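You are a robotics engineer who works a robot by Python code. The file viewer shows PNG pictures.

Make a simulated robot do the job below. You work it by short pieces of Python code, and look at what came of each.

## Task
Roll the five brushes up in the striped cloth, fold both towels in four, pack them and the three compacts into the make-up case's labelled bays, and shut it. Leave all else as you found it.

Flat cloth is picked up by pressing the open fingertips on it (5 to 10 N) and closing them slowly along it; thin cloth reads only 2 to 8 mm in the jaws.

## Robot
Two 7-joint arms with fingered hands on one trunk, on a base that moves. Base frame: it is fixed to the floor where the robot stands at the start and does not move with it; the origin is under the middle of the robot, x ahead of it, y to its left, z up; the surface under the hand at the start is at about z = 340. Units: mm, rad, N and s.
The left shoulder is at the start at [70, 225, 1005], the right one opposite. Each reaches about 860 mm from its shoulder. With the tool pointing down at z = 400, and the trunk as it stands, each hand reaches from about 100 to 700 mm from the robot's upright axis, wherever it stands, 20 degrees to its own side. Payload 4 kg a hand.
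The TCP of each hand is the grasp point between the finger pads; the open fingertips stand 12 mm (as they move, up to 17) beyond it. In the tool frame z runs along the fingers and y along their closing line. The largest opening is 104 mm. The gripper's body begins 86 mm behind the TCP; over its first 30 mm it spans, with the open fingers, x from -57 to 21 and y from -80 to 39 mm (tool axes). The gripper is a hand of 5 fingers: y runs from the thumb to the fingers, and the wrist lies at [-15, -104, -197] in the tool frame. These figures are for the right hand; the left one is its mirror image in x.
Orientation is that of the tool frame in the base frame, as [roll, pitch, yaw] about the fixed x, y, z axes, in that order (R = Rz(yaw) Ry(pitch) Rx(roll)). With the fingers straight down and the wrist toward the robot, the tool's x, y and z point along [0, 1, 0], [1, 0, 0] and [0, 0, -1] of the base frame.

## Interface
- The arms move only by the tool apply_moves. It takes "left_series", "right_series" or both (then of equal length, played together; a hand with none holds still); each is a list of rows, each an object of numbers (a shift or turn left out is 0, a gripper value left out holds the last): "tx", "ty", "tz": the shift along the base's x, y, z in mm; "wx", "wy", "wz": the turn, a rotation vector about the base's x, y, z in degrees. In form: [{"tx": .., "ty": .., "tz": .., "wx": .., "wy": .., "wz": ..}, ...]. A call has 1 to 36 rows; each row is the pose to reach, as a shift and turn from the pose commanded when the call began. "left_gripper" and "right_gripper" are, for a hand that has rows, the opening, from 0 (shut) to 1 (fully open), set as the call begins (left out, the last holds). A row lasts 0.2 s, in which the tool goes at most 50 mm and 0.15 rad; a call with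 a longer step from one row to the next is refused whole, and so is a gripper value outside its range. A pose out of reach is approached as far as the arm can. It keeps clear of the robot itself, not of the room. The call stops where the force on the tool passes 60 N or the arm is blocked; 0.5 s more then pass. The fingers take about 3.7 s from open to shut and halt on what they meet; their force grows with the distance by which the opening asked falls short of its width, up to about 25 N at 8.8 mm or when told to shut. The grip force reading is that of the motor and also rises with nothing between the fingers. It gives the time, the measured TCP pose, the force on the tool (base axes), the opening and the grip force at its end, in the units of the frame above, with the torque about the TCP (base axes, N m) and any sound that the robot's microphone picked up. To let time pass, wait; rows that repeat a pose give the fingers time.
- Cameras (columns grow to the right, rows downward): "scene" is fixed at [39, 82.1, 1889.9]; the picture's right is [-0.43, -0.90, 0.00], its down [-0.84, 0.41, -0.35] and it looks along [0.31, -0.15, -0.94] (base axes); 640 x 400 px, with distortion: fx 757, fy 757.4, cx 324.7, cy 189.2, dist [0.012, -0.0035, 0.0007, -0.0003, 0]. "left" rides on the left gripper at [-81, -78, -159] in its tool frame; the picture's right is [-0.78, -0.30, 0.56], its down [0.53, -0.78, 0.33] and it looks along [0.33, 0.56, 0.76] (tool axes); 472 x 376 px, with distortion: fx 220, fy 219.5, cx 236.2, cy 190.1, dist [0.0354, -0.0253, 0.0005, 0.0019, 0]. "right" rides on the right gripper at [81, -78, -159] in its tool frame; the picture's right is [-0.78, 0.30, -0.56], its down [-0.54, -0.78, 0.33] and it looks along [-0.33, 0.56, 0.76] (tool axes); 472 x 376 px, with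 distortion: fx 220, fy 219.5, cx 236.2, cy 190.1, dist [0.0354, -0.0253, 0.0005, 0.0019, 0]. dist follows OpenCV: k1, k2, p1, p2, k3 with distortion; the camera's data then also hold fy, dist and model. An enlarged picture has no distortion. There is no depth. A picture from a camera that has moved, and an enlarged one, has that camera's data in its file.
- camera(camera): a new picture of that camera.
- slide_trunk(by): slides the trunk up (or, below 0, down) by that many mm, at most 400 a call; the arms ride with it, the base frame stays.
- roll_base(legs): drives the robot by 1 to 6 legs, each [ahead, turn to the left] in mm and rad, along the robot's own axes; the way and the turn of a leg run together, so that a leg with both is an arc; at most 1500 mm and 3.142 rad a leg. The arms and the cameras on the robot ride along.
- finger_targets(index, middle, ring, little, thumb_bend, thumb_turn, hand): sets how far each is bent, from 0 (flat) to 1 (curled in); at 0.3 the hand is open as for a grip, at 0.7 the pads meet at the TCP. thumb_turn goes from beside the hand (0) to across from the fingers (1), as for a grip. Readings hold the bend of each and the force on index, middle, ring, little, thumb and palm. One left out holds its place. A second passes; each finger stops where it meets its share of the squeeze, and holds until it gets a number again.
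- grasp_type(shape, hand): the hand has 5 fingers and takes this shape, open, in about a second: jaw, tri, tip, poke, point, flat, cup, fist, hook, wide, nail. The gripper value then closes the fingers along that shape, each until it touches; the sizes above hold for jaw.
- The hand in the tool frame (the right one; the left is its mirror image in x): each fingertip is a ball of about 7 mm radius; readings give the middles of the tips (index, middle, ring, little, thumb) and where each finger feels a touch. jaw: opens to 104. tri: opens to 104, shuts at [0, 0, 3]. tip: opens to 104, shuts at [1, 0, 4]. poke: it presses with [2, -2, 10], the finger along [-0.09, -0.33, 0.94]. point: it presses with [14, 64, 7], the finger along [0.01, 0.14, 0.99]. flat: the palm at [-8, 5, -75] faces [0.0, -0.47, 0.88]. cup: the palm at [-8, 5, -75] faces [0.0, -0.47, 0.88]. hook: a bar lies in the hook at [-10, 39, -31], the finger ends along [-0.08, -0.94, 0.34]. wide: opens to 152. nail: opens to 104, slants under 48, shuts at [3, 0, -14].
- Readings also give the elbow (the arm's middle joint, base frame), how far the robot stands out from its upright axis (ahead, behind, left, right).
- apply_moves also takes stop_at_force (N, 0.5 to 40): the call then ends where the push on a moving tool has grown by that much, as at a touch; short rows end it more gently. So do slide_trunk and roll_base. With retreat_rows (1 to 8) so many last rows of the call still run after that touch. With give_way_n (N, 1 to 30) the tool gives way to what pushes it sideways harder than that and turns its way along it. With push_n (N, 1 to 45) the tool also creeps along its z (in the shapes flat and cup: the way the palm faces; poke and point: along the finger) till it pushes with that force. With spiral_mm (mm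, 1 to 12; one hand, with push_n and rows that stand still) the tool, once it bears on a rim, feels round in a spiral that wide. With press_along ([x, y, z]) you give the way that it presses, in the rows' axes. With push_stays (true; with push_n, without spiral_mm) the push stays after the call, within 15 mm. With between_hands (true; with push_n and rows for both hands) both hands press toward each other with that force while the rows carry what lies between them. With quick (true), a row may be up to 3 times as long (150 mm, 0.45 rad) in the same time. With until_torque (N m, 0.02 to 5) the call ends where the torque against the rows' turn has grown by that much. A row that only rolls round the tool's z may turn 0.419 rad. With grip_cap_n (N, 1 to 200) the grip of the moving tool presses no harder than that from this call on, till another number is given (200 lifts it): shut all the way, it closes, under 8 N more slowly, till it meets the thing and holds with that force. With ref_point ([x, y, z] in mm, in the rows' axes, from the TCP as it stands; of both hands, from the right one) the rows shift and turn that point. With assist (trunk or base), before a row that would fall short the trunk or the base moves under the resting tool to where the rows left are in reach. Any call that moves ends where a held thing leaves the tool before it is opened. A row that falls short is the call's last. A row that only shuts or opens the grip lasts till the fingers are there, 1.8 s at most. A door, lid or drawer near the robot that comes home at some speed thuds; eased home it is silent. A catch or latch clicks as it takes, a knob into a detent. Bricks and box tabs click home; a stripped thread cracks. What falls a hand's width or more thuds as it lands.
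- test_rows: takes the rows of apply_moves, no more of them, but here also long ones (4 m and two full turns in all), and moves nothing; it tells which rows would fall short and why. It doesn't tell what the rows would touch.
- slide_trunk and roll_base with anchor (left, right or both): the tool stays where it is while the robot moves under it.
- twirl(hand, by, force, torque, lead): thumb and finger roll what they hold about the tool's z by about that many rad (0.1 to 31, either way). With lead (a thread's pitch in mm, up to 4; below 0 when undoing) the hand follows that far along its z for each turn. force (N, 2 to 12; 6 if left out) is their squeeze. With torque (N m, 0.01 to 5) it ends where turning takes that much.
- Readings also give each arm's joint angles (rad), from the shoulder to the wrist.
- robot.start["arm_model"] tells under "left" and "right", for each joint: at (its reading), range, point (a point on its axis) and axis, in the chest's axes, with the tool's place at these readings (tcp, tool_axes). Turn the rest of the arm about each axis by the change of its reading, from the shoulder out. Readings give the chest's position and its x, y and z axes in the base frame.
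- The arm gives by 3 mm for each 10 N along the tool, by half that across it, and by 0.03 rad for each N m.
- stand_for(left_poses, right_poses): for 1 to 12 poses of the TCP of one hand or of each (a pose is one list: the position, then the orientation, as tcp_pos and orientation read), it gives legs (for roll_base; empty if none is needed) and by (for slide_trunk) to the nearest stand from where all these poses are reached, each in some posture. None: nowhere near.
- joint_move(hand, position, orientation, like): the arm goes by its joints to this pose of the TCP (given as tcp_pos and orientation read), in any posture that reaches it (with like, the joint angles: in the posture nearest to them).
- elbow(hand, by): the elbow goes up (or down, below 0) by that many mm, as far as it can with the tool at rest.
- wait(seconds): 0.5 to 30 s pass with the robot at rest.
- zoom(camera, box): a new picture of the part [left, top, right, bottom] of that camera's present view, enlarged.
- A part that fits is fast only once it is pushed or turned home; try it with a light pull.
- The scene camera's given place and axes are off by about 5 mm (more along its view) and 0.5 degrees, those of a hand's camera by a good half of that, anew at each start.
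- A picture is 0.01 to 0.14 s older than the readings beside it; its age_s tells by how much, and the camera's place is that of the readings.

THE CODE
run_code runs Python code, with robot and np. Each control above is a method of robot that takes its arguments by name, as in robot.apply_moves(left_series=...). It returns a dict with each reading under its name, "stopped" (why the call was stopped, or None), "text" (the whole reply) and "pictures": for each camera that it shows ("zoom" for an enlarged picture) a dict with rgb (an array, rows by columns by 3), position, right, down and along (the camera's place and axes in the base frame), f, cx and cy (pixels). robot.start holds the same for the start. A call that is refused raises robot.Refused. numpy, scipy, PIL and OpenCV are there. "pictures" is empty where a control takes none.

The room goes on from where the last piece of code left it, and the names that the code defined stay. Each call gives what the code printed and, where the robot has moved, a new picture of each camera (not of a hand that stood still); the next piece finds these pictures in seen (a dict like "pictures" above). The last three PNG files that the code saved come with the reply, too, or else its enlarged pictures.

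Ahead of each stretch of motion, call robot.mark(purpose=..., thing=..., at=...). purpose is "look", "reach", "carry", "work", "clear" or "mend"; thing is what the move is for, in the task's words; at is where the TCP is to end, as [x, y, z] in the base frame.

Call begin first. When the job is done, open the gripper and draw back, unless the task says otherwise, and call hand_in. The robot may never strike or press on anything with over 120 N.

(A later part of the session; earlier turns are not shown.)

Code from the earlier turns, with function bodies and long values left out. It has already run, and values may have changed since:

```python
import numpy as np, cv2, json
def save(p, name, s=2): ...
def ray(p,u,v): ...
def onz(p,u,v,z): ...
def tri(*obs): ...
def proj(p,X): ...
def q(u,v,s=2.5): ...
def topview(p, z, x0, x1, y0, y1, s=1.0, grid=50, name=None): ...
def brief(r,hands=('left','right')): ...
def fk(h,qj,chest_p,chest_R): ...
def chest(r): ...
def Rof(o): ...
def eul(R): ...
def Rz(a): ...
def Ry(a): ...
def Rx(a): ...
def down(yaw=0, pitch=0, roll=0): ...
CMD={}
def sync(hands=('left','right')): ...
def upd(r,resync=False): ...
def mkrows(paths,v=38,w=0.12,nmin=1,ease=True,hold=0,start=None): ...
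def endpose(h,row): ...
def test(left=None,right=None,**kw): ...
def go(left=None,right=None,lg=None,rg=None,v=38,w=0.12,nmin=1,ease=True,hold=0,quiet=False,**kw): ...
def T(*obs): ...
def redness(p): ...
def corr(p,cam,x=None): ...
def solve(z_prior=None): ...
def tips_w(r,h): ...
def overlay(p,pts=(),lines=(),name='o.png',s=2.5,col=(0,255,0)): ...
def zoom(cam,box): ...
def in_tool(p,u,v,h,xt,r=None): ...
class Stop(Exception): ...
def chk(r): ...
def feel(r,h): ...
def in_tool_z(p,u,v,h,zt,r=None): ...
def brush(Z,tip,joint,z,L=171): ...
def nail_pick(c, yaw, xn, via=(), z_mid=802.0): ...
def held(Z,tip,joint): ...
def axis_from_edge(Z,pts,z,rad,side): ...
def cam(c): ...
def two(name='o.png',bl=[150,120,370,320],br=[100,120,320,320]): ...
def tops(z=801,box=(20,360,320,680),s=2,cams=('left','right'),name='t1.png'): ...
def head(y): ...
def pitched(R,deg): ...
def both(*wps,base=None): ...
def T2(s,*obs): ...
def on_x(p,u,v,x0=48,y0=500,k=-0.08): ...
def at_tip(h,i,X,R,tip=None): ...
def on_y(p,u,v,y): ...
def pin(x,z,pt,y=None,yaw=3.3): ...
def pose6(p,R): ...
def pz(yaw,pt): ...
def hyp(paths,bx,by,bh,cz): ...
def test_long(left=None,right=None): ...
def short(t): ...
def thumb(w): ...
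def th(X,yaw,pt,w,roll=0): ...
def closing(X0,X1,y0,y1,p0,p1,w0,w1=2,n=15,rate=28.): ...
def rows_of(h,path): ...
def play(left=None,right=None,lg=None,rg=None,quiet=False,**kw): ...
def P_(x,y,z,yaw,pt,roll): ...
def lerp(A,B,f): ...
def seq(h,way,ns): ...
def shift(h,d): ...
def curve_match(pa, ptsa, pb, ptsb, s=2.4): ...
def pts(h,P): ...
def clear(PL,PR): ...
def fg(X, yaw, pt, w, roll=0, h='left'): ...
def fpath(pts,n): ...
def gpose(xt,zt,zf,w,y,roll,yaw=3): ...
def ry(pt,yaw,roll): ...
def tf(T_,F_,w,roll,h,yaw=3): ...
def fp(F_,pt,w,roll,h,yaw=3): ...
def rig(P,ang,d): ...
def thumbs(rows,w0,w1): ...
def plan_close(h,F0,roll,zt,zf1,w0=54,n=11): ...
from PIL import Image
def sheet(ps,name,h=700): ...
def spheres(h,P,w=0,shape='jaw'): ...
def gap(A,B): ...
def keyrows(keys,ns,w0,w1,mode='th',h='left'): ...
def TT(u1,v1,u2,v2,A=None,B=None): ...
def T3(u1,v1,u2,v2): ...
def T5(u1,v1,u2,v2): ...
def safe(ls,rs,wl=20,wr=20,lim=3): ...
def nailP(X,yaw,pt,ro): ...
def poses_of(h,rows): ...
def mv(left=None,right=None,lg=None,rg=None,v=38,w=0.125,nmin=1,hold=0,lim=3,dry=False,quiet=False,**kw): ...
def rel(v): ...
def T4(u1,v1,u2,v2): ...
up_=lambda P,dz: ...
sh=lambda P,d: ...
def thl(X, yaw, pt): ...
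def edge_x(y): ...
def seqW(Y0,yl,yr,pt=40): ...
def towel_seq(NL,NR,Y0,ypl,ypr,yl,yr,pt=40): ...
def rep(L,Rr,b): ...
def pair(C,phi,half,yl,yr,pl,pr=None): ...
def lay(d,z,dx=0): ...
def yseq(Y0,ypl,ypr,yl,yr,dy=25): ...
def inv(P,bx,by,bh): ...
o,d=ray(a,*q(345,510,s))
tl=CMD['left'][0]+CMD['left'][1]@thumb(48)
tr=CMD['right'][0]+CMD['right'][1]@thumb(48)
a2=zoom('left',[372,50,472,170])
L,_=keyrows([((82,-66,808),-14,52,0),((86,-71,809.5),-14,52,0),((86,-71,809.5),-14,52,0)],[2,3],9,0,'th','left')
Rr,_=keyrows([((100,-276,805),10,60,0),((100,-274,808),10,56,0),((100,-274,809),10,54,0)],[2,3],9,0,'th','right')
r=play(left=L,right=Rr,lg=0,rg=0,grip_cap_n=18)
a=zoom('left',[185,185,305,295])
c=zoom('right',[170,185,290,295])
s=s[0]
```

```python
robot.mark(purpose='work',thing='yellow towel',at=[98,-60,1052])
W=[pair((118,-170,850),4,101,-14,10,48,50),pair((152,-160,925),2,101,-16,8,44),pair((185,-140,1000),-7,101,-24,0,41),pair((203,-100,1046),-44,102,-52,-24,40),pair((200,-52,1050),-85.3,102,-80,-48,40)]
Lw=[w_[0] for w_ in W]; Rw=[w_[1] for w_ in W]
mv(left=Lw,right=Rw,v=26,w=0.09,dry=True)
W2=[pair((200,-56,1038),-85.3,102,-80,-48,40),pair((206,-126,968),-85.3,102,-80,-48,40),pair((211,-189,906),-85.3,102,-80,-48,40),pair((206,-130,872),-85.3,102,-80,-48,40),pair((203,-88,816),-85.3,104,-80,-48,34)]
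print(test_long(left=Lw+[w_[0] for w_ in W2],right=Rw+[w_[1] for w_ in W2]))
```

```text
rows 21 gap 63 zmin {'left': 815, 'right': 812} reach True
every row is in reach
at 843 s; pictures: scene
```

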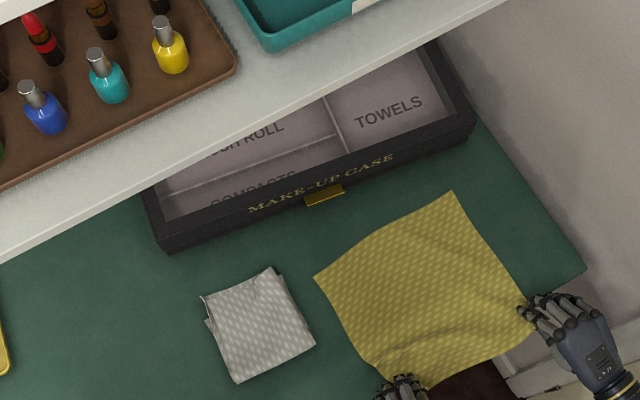

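```python
W=[pair((118,-164,850),4,101,-14,8,48,50),pair((152,-140,925),2,101,-18,2,44)]
r=mv(left=[w_[0] for w_ in W],right=[w_[1] for w_ in W],v=26,w=0.09)
assert r['right_elbow'][1]>-335 and not r['stopped']
W=[pair((185,-112,1000),-9,101,-27,-6,41),pair((203,-84,1046),-44,102,-52,-26,40),pair((200,-52,1050),-85.3,102,-80,-48,40)]
r=mv(left=[w_[0] for w_ in W],right=[w_[1] for w_ in W],v=26,w=0.09)
a=cam('left'); c=cam('right'); s,_=sheet([a,c],'z1.png'); s=s[0]
```

```text
rows 7 gap 56 zmin {'left': 813, 'right': 810} reach True
t 845.0 stopped: None | base [-255.5, 174.1, -0.447] chest [-256.2, 176.2, 1284.4]
  left pos [147.3, -38.5, 927.0] ori [2.372, 0.004, 1.26] F [-1.7, -6.6, -1.1] w 0.0 gf 17.8 elbow [43.0, 337.0, 984.0]
  right pos [153.7, -241.5, 927.0] ori [2.368, 0.001, 1.603] F [-2.0, -0.5, 0.8] w 0.0 gf 18.0 elbow [-365.0, -271.0, 1044.0]
rows 16 gap 53 zmin {'left': 926, 'right': 926} reach True
t 848.9 stopped: None | base [-255.5, 174.1, -0.447] chest [-255.8, 176.6, 1284.5]
  left pos [301.9, -42.0, 1051.3] ori [2.445, 0.001, 0.172] F [-2.2, -2.5, -1.0] w 0.0 gf 18.6 elbow [208.0, 457.0, 1210.0]
  right pos [97.9, -59.1, 1052.1] ori [2.447, 0.0, 0.733] F [-1.0, -1.3, 1.7] w 0.0 gf 18.2 elbow [-264.0, -51.0, 955.0]
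at 849 s; pictures: scene, right, left, z1.png
```

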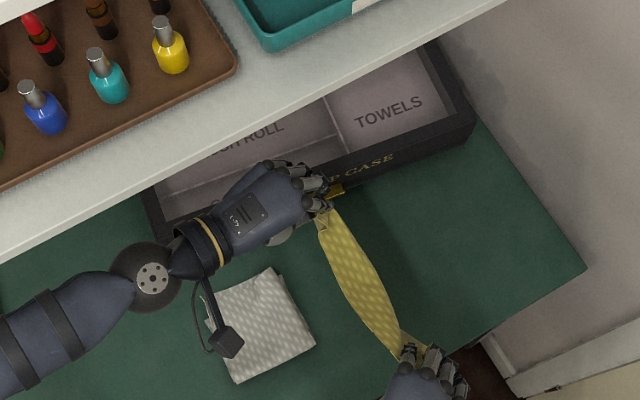

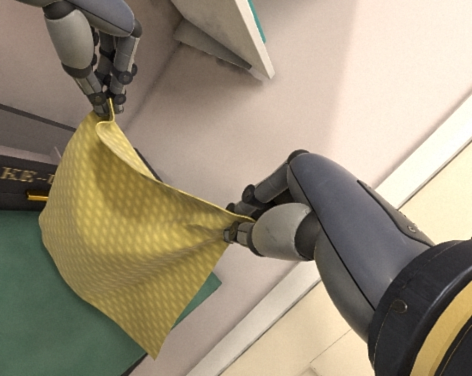

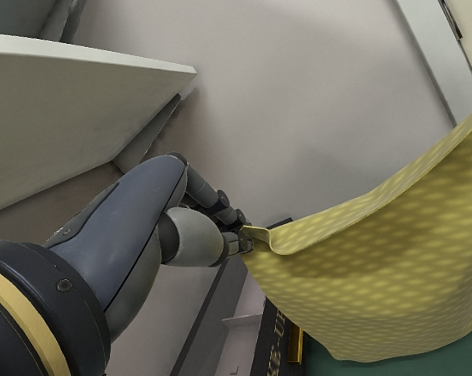

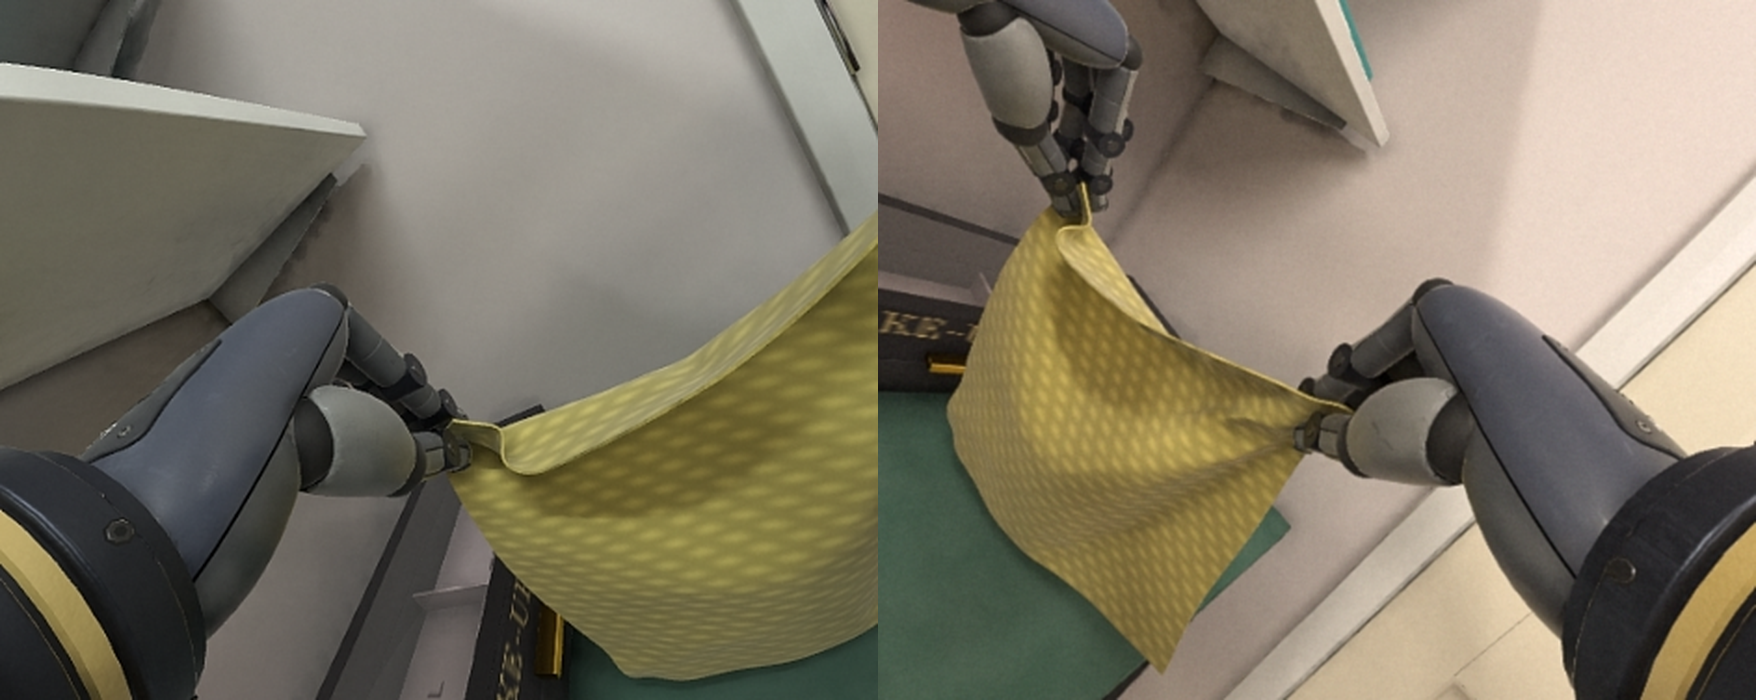

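```python
a=cam('left'); c=cam('right'); sc=cam('scene')
s=sheet([a,c],'z1.png')[0][0]
Image.fromarray(np.asarray(sc['rgb']).astype('uint8')).resize((1280,800),Image.LANCZOS).save('z2.png')
```

```text
at 851 s; pictures: z1.png, z2.png
```

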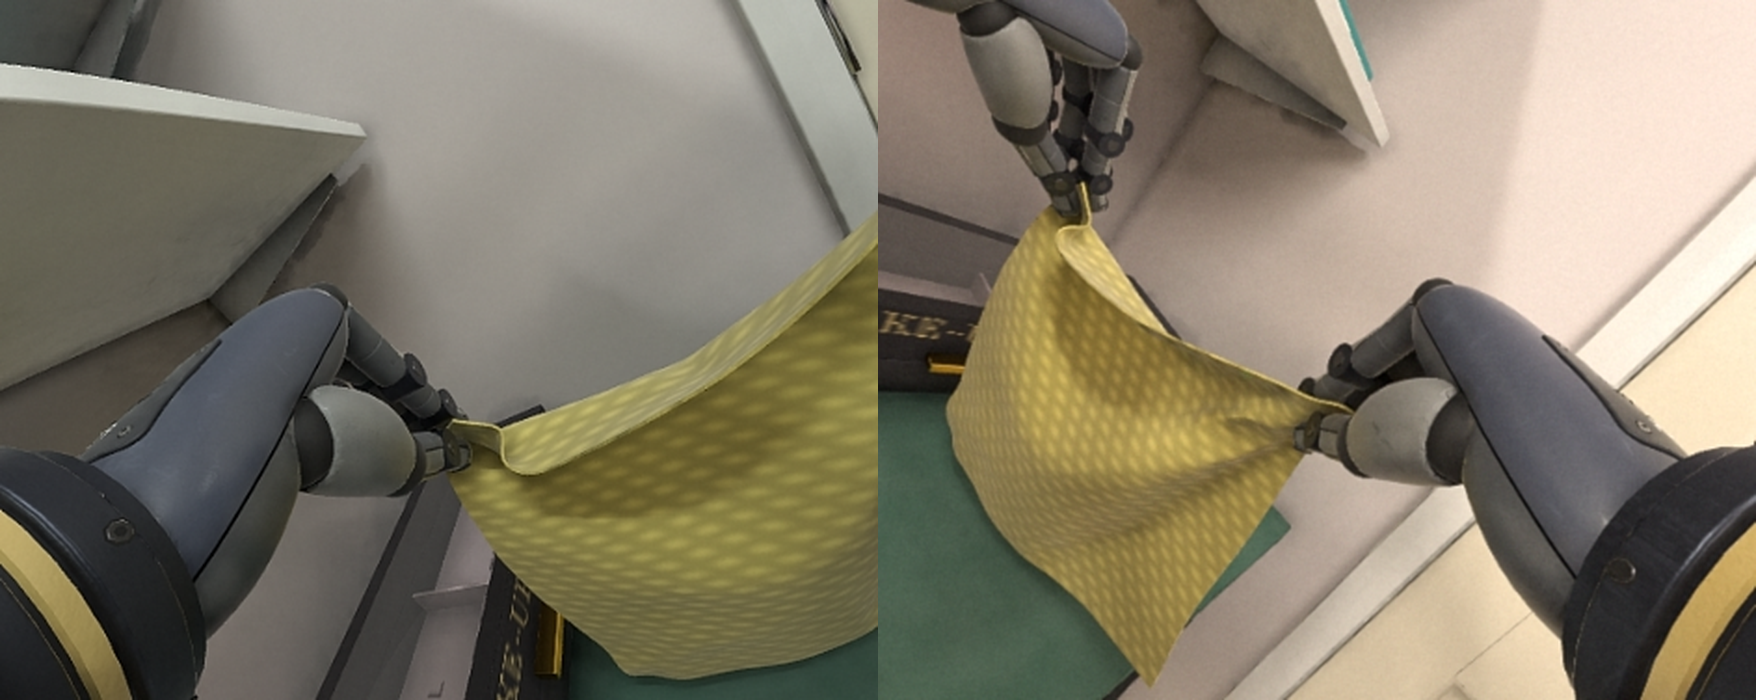

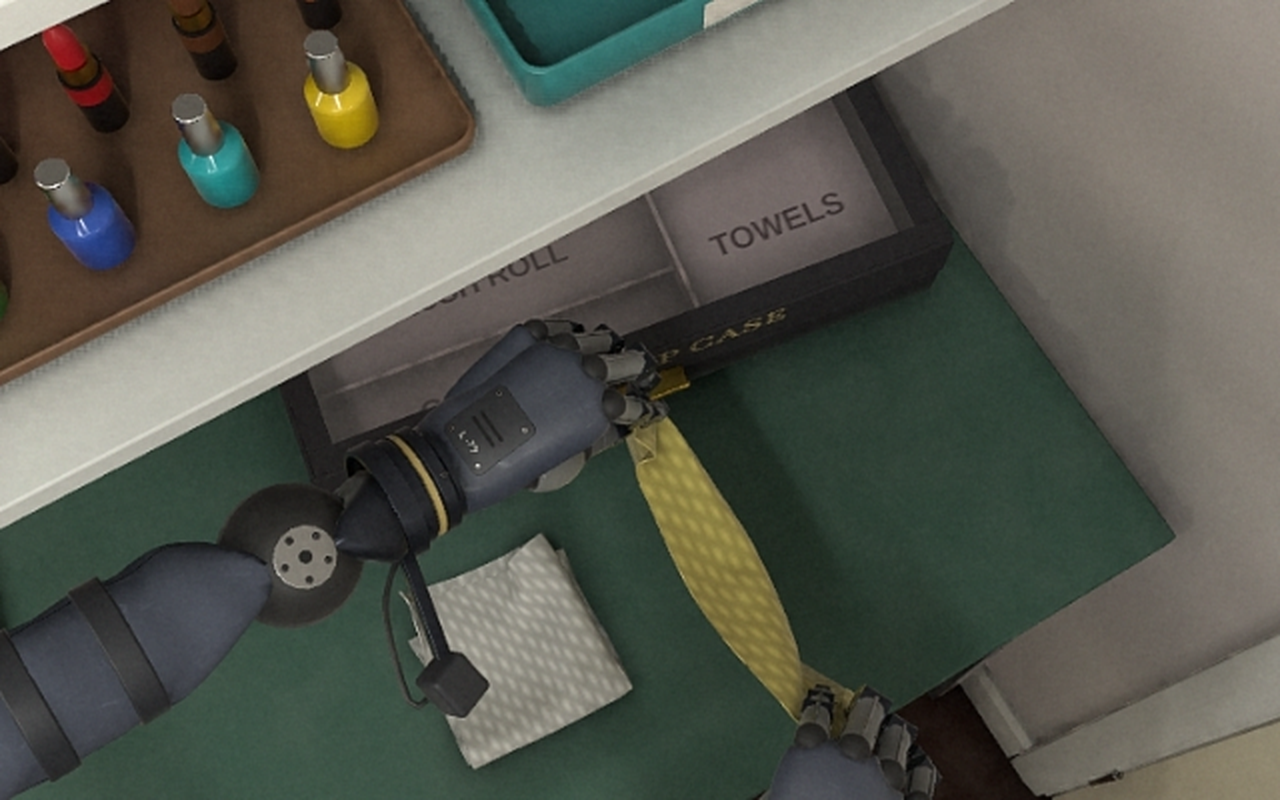

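```python
print('far', T4(625,675,947,410))
print('far2', T4(628,674,952,455))
o,d=ray(c,*q(1150-878,686,s))
for z in (810,815,820,825,830,835,840): print(z,(o+d*(z-o[2])/d[2]).round(1))
zl=zoom('left',[290,290,472,376]); zr=zoom('right',[10,170,200,376])
print(sheet([zl,zr],'z1.png',h=600))
```

```text
far (array([322.7, -50.2, 844.8]), [1.4, 1.4])
far2 (array([ 371.7, -108. ,  733.7]), [2.1, 2.1])
810 [  81.1 -113.6  810. ]
815 [  80.6 -110.   815. ]
820 [  80.  -106.3  820. ]
825 [  79.5 -102.7  825. ]
830 [ 79. -99. 830.]
835 [ 78.5 -95.4 835. ]
840 [ 78.  -91.8 840. ]
([1.5957446808510638, 1.5957446808510638], [753, 753])
at 851 s; pictures: z1.png
```

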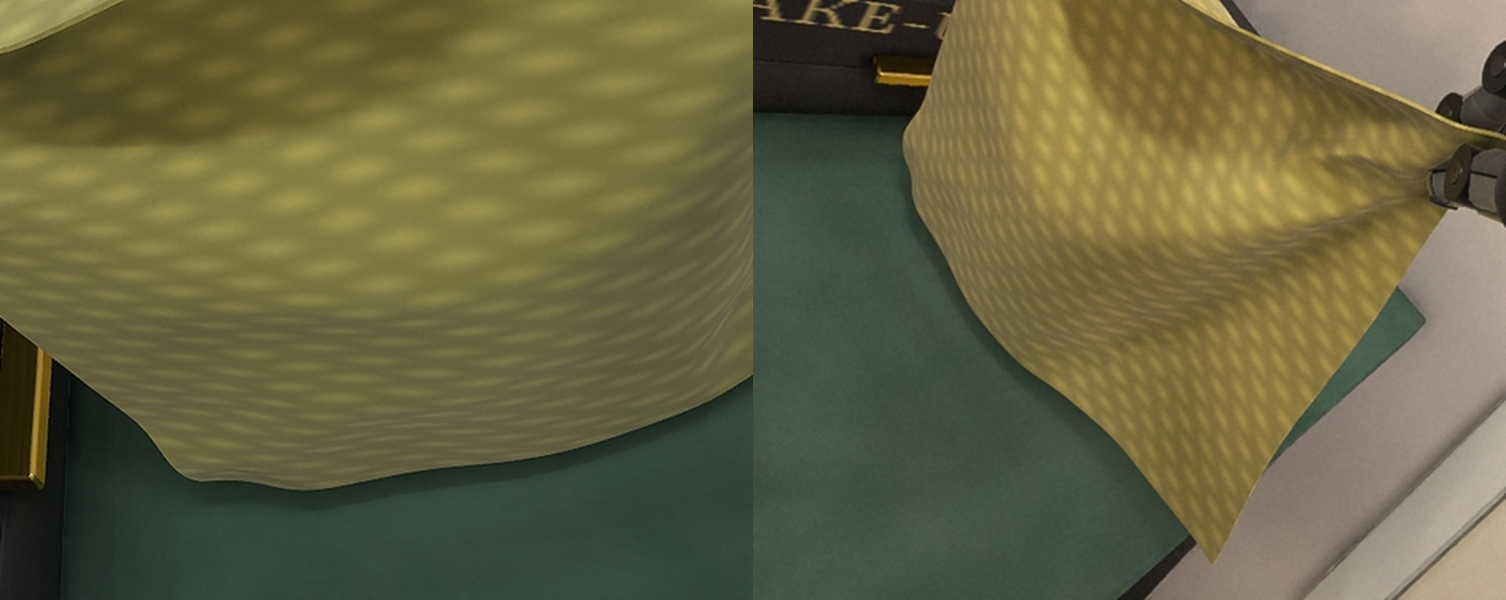

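```python
def ymask(p):
    im=p['rgb'].astype(float); R,G,B=im[...,0],im[...,1],im[...,2]
    return im,R,G,B
for nm,p in (('l',zl),('r',zr)):
    im=p['rgb']; print(nm,im.shape)
zs=zoom('scene',[290,180,440,380]); print(zs['rgb'].shape)
def mask(p,kind):
    im=cv2.GaussianBlur(p['rgb'],(0,0),1).astype(float); R,G,B=im[...,0],im[...,1],im[...,2]
    if kind=='l': m=(R>0.8*G)&(G>B+8)&(R>45)
    elif kind=='r': m=(R>G)&(G>B+22)&(R>70)
    else: m=(R>0.95*G)&(G>B+25)&(R>70)
    return m
ml=mask(zl,'l'); mr=mask(zr,'r'); ms=mask(zs,'s')
def outl(p,m):
    im=p['rgb'].copy(); cs,_=cv2.findContours(m.astype('uint8'),cv2.RETR_EXTERNAL,cv2.CHAIN_APPROX_NONE); cs=max(cs,key=len)
    cv2.drawContours(im,[cs],-1,(255,0,0),1); return im,cs[:,0,:]
il,cl=outl(zl,ml); ir,cr=outl(zr,mr); is_,cs_=outl(zs,ms)
sheet([{'rgb':il},{'rgb':ir},{'rgb':is_}],'z1.png',h=560)
# visual hull
xs=np.arange(60,350,2.);ys=np.arange(-140,10,2.);zz=np.arange(800,900,2.)
G=np.stack(np.meshgrid(xs,ys,zz,indexing='ij'),-1).reshape(-1,3)
ok=np.ones(len(G),bool)
for p,cc in ((zl,cl),(zr,cr)):
    m=np.zeros(p['rgb'].shape[:2],'uint8'); cv2.fillPoly(m,[cc],1)
    uv=np.round(proj(p,G)).astype(int); H,W=m.shape
    ins=(uv[:,0]>=0)&(uv[:,0]<W)&(uv[:,1]>=0)&(uv[:,1]<H)
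    v=np.ones(len(G),bool); v[ins]=m[uv[ins,1],uv[ins,0]]>0; ok&=v
ok=ok.reshape(len(xs),len(ys),len(zz))
for k,z in enumerate(zz):
    if int(z)%10==0:
        print(z,[ (int(x), int(ys[ok[i,:,k]].max()) if ok[i,:,k].any() else None) for i,x in enumerate(xs) if int(x)%30==0])
```

```text
l (376, 472, 3)
r (376, 472, 3)
(397, 640, 3)
800.0 [(60, 8), (90, 8), (120, 8), (150, 8), (180, -98), (210, -84), (240, 8), (270, 8), (300, 8), (330, 8)]
810.0 [(60, 8), (90, 8), (120, 8), (150, 8), (180, -90), (210, -76), (240, 8), (270, 8), (300, 8), (330, 8)]
820.0 [(60, 8), (90, 8), (120, 8), (150, -94), (180, -82), (210, -68), (240, -62), (270, 8), (300, 8), (330, 8)]
830.0 [(60, 8), (90, 8), (120, 8), (150, -86), (180, -74), (210, -62), (240, -56), (270, 8), (300, 8), (330, 8)]
840.0 [(60, 8), (90, 8), (120, 8), (150, -76), (180, -64), (210, -54), (240, -50), (270, -50), (300, 8), (330, 8)]
850.0 [(60, 8), (90, 8), (120, 8), (150, -70), (180, -56), (210, -48), (240, -44), (270, -42), (300, 8), (330, 8)]
860.0 [(60, 8), (90, 8), (120, 8), (150, -60), (180, -48), (210, -44), (240, -38), (270, -38), (300, 8), (330, 8)]
870.0 [(60, 8), (90, 8), (120, -62), (150, -52), (180, -40), (210, -38), (240, -34), (270, -34), (300, -38), (330, 8)]
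880.0 [(60, 8), (90, 8), (120, -54), (150, -44), (180, -32), (210, -32), (240, -28), (270, -30), (300, -36), (330, 8)]
890.0 [(60, 8), (90, 8), (120, -46), (150, -36), (180, -26), (210, -26), (240, -22), (270, -24), (300, -38), (330, -54)]
at 851 s; pictures: none, as the robot has not moved
```

View /workdir/runs/start0/z1.png

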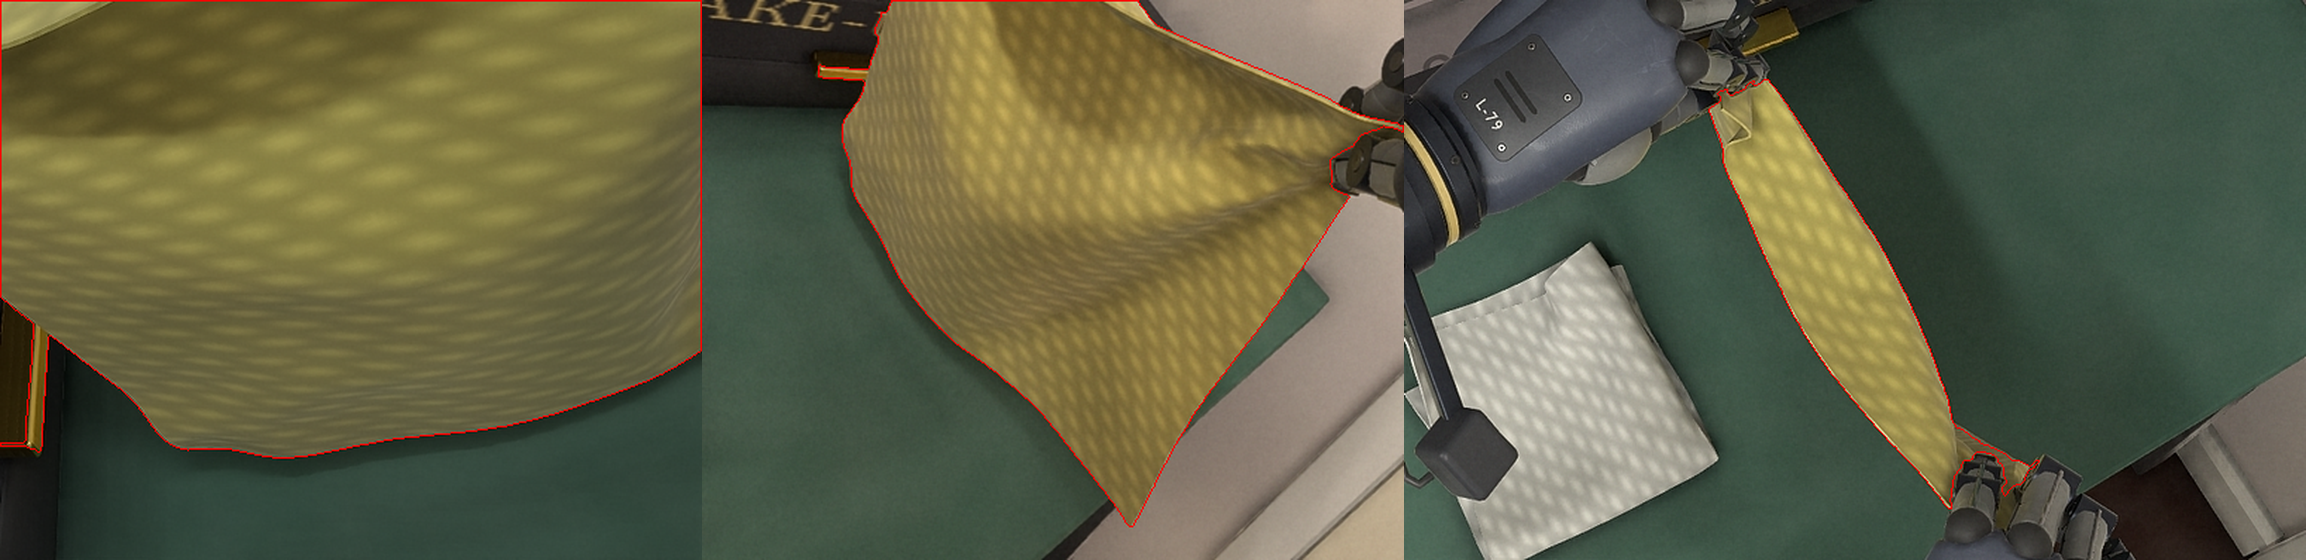

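```python
from scipy.spatial import cKDTree
def inter(p1,pts1,p2,c2,zr_=(800,960)):
    tr=cKDTree(c2); out=[]
    for u,v in pts1:
        o,d=ray(p1,u,v); zs_=np.arange(zr_[0],zr_[1],0.5); X=o+np.outer((zs_-o[2])/d[2],d)
        dist,_=tr.query(proj(p2,X)); 
        idx=[i for i in range(1,len(dist)-1) if dist[i]<1.0 and dist[i]<=dist[i-1] and dist[i]<dist[i+1]]
        out.append([X[i].round(0).tolist() for i in idx[:1]])
    return out
# scene left outline
pts=[]
for v in range(90,360,20):
    sel=cs_[cs_[:,1]==v]; pts.append((sel[:,0].min(),v))
for pt,A,B in zip(pts,inter(zs,pts,zr,cr),inter(zs,pts,zl,cl)): print(pt,A,B)
```

```text
(np.int32(220), 90) [[330.0, -47.0, 877.0]] [[322.0, -44.0, 904.0]]
(np.int32(226), 110) [[321.0, -48.0, 854.0]] [[321.0, -48.0, 854.0]]
(np.int32(232), 130) [[307.0, -45.0, 852.0]] [[308.0, -46.0, 848.0]]
(np.int32(242), 150) [[291.0, -46.0, 846.0]] [[293.0, -47.0, 838.0]]
(np.int32(250), 170) [[276.0, -45.0, 844.0]] [[277.0, -46.0, 842.0]]
(np.int32(260), 190) [[260.0, -45.0, 846.0]] [[260.0, -45.0, 846.0]]
(np.int32(269), 210) [[243.0, -44.0, 850.0]] [[244.0, -44.0, 848.0]]
(np.int32(280), 230) [[227.0, -45.0, 848.0]] [[227.0, -45.0, 849.0]]
(np.int32(293), 250) [[211.0, -47.0, 848.0]] [[210.0, -47.0, 852.0]]
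(np.int32(308), 270) [[194.0, -50.0, 850.0]] [[193.0, -49.0, 856.0]]
(np.int32(324), 290) [[176.0, -54.0, 854.0]] []
(np.int32(342), 310) [[158.0, -58.0, 859.0]] []
(np.int32(361), 330) [[140.0, -63.0, 861.0]] []
(np.int32(378), 350) [[123.0, -67.0, 861.0]] []
at 851 s; pictures: none, as the robot has not moved
```

```python
p0=corr(robot.start['pictures']['scene'],'scene')
topview(p0,803,60,460,-400,260,2,name='t1.png');
```

```text
at 851 s; pictures: t1.png
```

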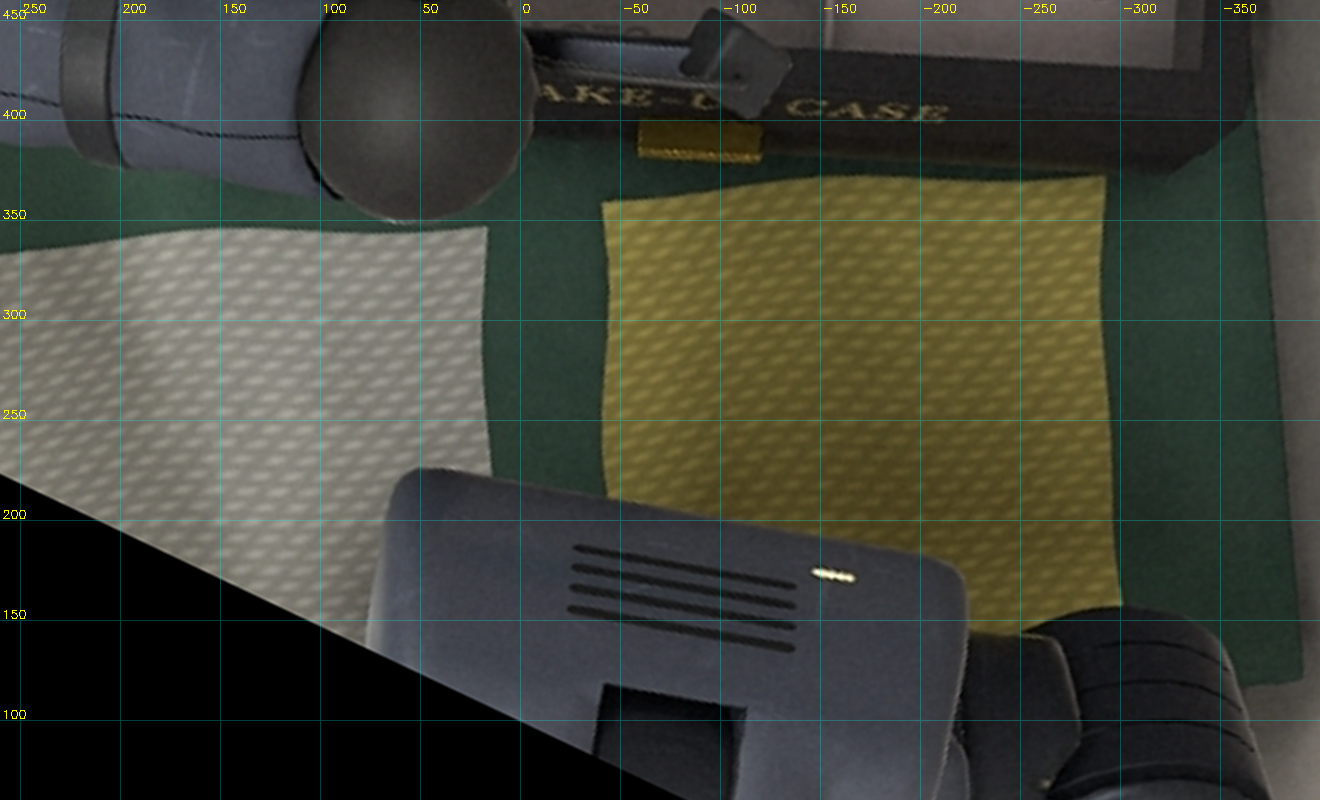

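```python
robot.mark(purpose='work',thing='yellow towel',at=[309,-160,905])
def PR(y,z,pt=40,half=102,dx=0): return pair((196-0.08*(y+50)+dx,y,z),-85.3,half,-80,-48,pt)
K=[PR(-46,1014),PR(-66,998),PR(-100,980),PR(-146,936),PR(-172,900)]
r=mv(left=[k[0] for k in K],right=[k[1] for k in K],v=20)
a=cam('left'); c=cam('right'); sc=cam('scene')
s=sheet([a,c],'z1.png')[0][0]
topview(sc,803,40,420,-300,160,2,name='t1.png');
```

```text
rows 12 gap 97 zmin {'left': 888, 'right': 888} reach True
t 854.2 stopped: None | base [-255.5, 174.1, -0.447] chest [-256.1, 176.4, 1284.4]
  left pos [307.5, -162.5, 901.7] ori [2.445, 0.001, 0.172] F [-1.3, -2.1, 1.0] w 0.0 gf 17.8 elbow [144.0, 310.0, 1060.0]
  right pos [103.3, -179.3, 901.4] ori [2.447, 0.0, 0.735] F [-1.6, -1.0, 1.0] w 0.0 gf 17.9 elbow [-334.0, -153.0, 971.0]
at 854 s; pictures: scene, right, left, z1.png, t1.png
```

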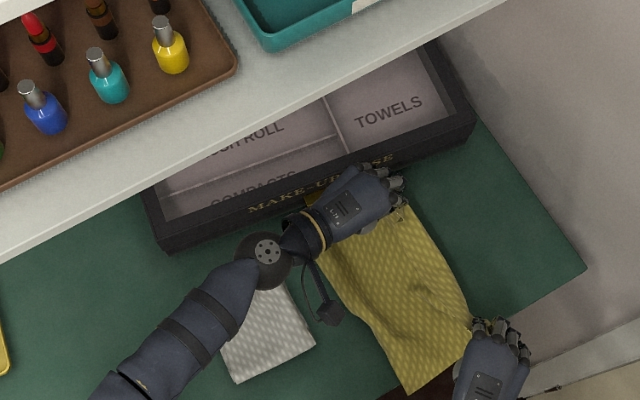

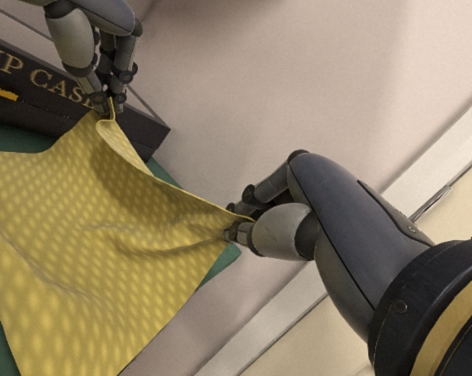

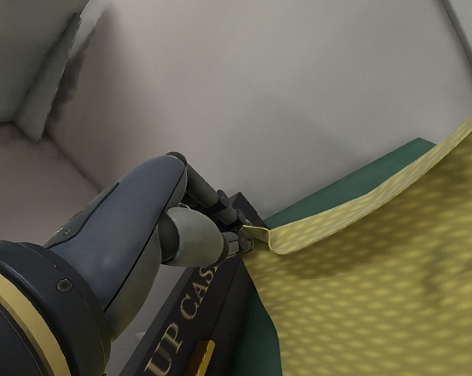

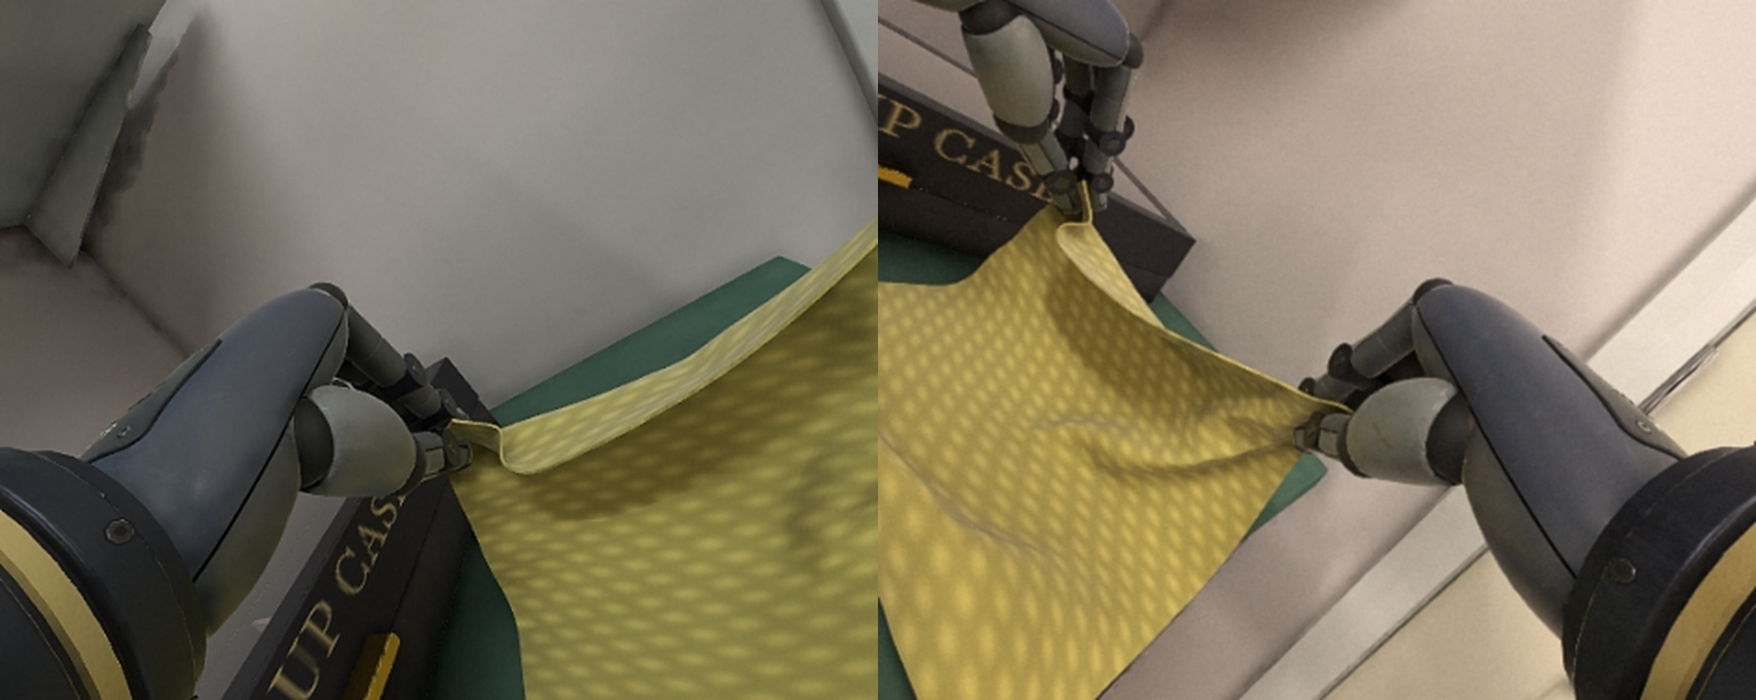

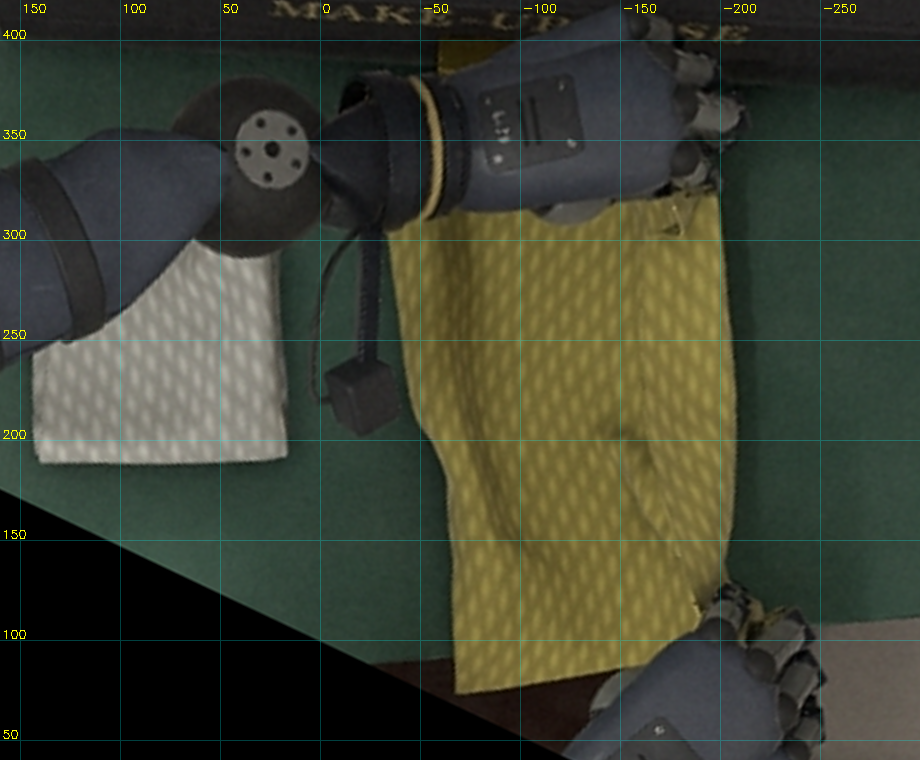

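```python
robot.mark(purpose='work',thing='yellow towel',at=[310,-66,836])
K=[pair((208,-140,886),-84,102,-80,-48,39),pair((208,-106,862),-83,103,-80,-48,37),pair((207.5,-84,838),-82,104,-80,-48,35)]
r=mv(left=[k[0] for k in K],right=[k[1] for k in K],v=18)
a=cam('left'); c=cam('right'); sc=cam('scene')
s=sheet([a,c],'z1.png')[0][0]
zs=zoom('scene',[260,170,520,400])
topview(zs,812,40,420,-250,60,2.5,name='t1.png');
```

```text
rows 8 gap 96 zmin {'left': 827, 'right': 827} reach True
t 856.3 stopped: None | base [-255.5, 174.1, -0.447] chest [-256.0, 176.4, 1283.8]
  left pos [310.6, -67.7, 840.4] ori [2.534, 0.001, 0.175] F [-0.9, -5.5, 0.7] w 0.0 gf 18.0 elbow [132.0, 377.0, 1046.0]
  right pos [103.9, -97.2, 840.0] ori [2.527, 0.001, 0.736] F [-0.7, -1.0, 3.3] w 0.0 gf 18.1 elbow [-320.0, -95.0, 957.0]
at 856 s; pictures: scene, right, left, z1.png, t1.png
```

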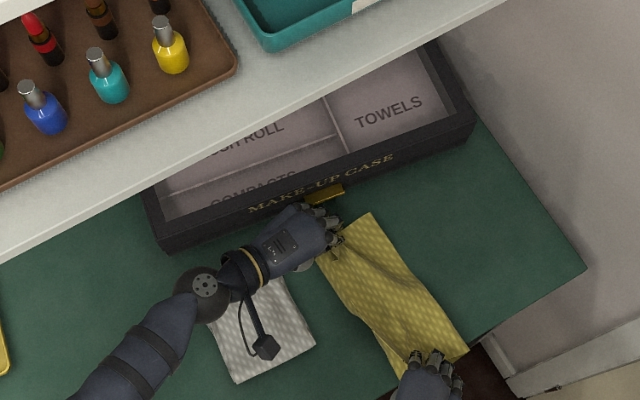

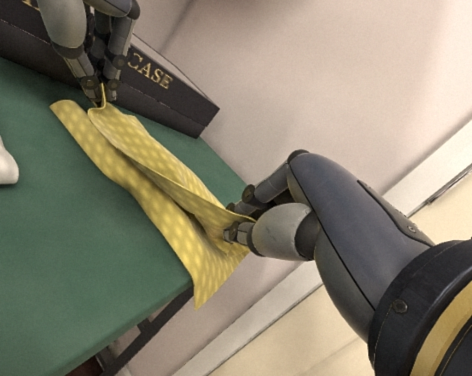

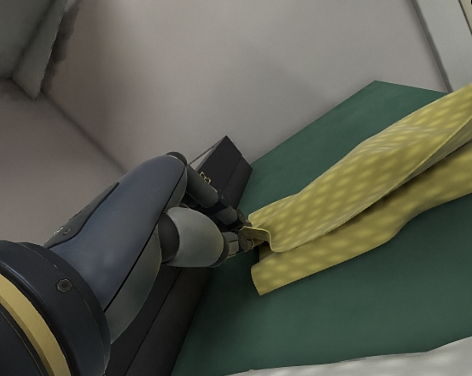

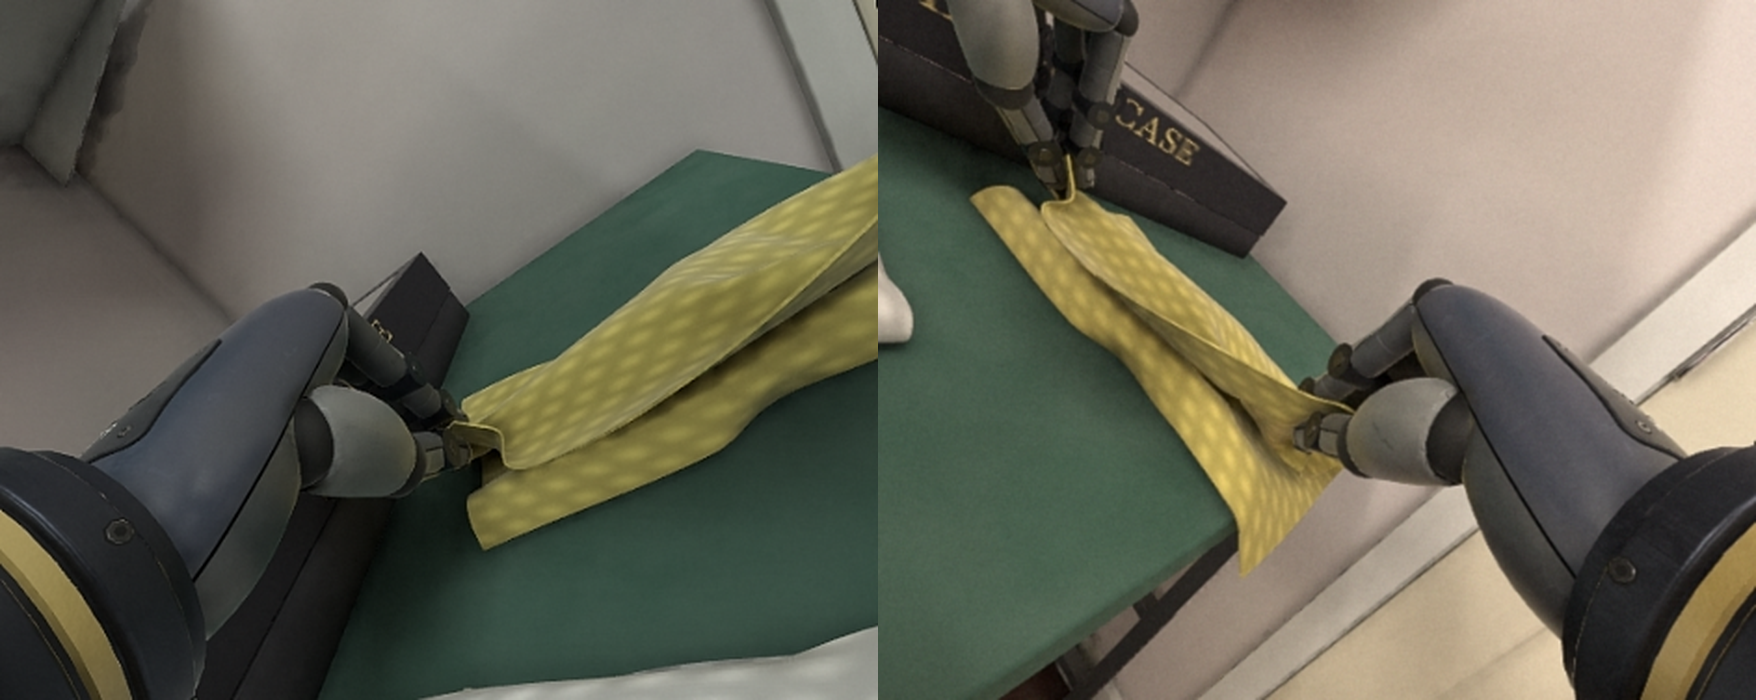

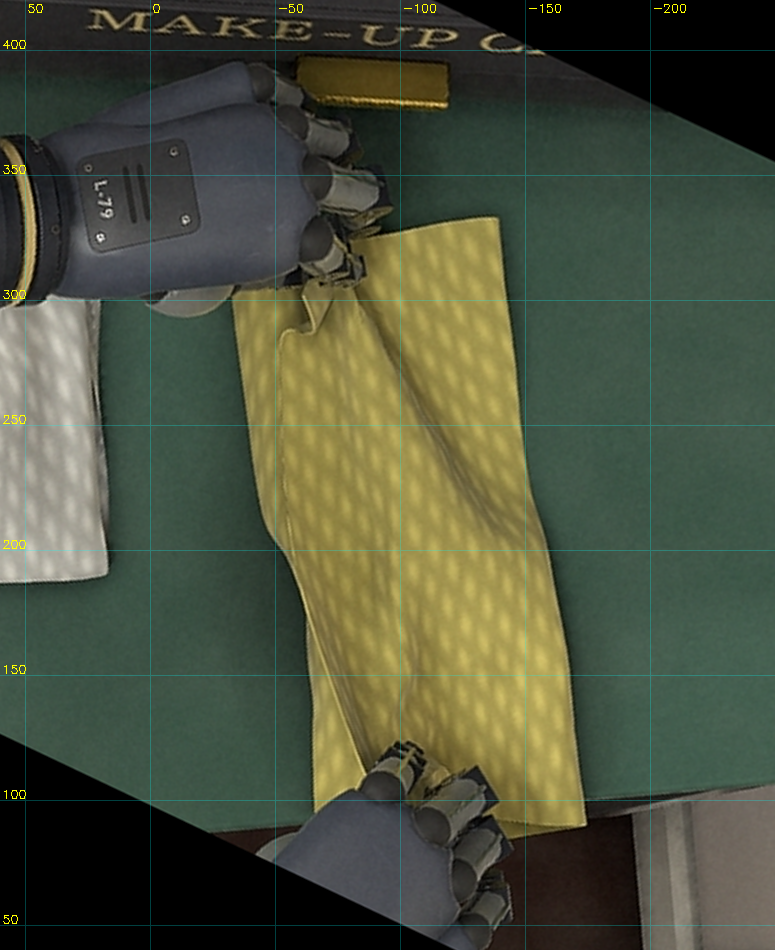

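```python
print(r['left_fingertips'],r['right_fingertips'])
K=[pair((207,-76,819),-82,105,-80,-48,34)]
r=mv(left=[k[0] for k in K],right=[k[1] for k in K],v=12,nmin=2)
TL=tips_w(r,'left')[4]; TR=tips_w(r,'right')[4]; print(TL,TR)
robot.mark(purpose='clear',thing='yellow towel',at=[305,-20,860])
dl=np.array([-0.14,0.99,0]); 
Lr,_=keyrows([(TL,-80,34,0),(TL+dl*3,-80,34,0),(TL+dl*30+[0,0,3],-80,34,0),(TL+dl*42+[0,0,28],-80,34,0)],[4,3,2],0,20)
dr=np.array([-0.35,0.93,0])
Rr,_=keyrows([(TR,-48,34,0),(TR+dr*3,-48,34,0),(TR+dr*32+[0,0,1],-48,34,0),(TR+dr*46+[0,0,24],-48,34,0)],[4,3,2],0,20)
print(test_long(left=Lr,right=Rr))
r=play(left=Lr,right=Rr,lg=20/104,rg=20/104)
a=cam('left'); c=cam('right'); sc=cam('scene')
s=sheet([a,c],'z1.png')[0][0]
zs=zoom('scene',[260,170,520,400])
topview(zs,808,40,420,-250,60,2.5,name='t1.png');
```

```text
[[-5.9, 3.4, 4.0], [10.5, 2.1, 4.1], [28.8, -0.4, 0.7], [42.5, 2.0, -11.6], [0.9, -9.1, 5.0]] [[7.3, 5.0, 4.7], [-12.2, 2.6, 5.1], [-26.8, -0.2, 1.2], [-43.1, 0.8, -11.7], [-0.1, -2.0, 3.2]]
rows 2 gap 96 zmin {'left': 808, 'right': 808} reach True
t 857.4 stopped: None | base [-255.5, 174.1, -0.447] chest [-256.2, 176.5, 1284.0]
  left pos [311.4, -60.0, 820.8] ori [2.55, 0.001, 0.174] F [-1.6, -2.7, 0.6] w 0.0 gf 17.5 elbow [124.0, 373.0, 1038.0]
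  right pos [102.5, -89.3, 821.0] ori [2.55, 0.0, 0.738] F [-1.5, -1.3, 2.5] w 0.0 gf 18.6 elbow [-317.0, -93.0, 956.0]
[311.5 -55.2 811.6] [102.5 -89.5 817.2]
every row is in reach
t 859.8 stopped: None | base [-255.5, 174.1, -0.447] chest [-256.0, 176.6, 1284.2]
  left pos [308.5, -26.7, 851.2] ori [2.552, 0.001, 0.174] F [-0.4, -3.7, -0.6] w 20.9 gf 0.1 elbow [136.0, 420.0, 1059.0]
  right pos [95.9, -57.1, 853.5] ori [2.55, 0.002, 0.735] F [-0.7, -0.4, 2.0] w 22.4 gf 0.0 elbow [-320.0, -71.0, 955.0]
at 860 s; pictures: scene, right, left, z1.png, t1.png
```

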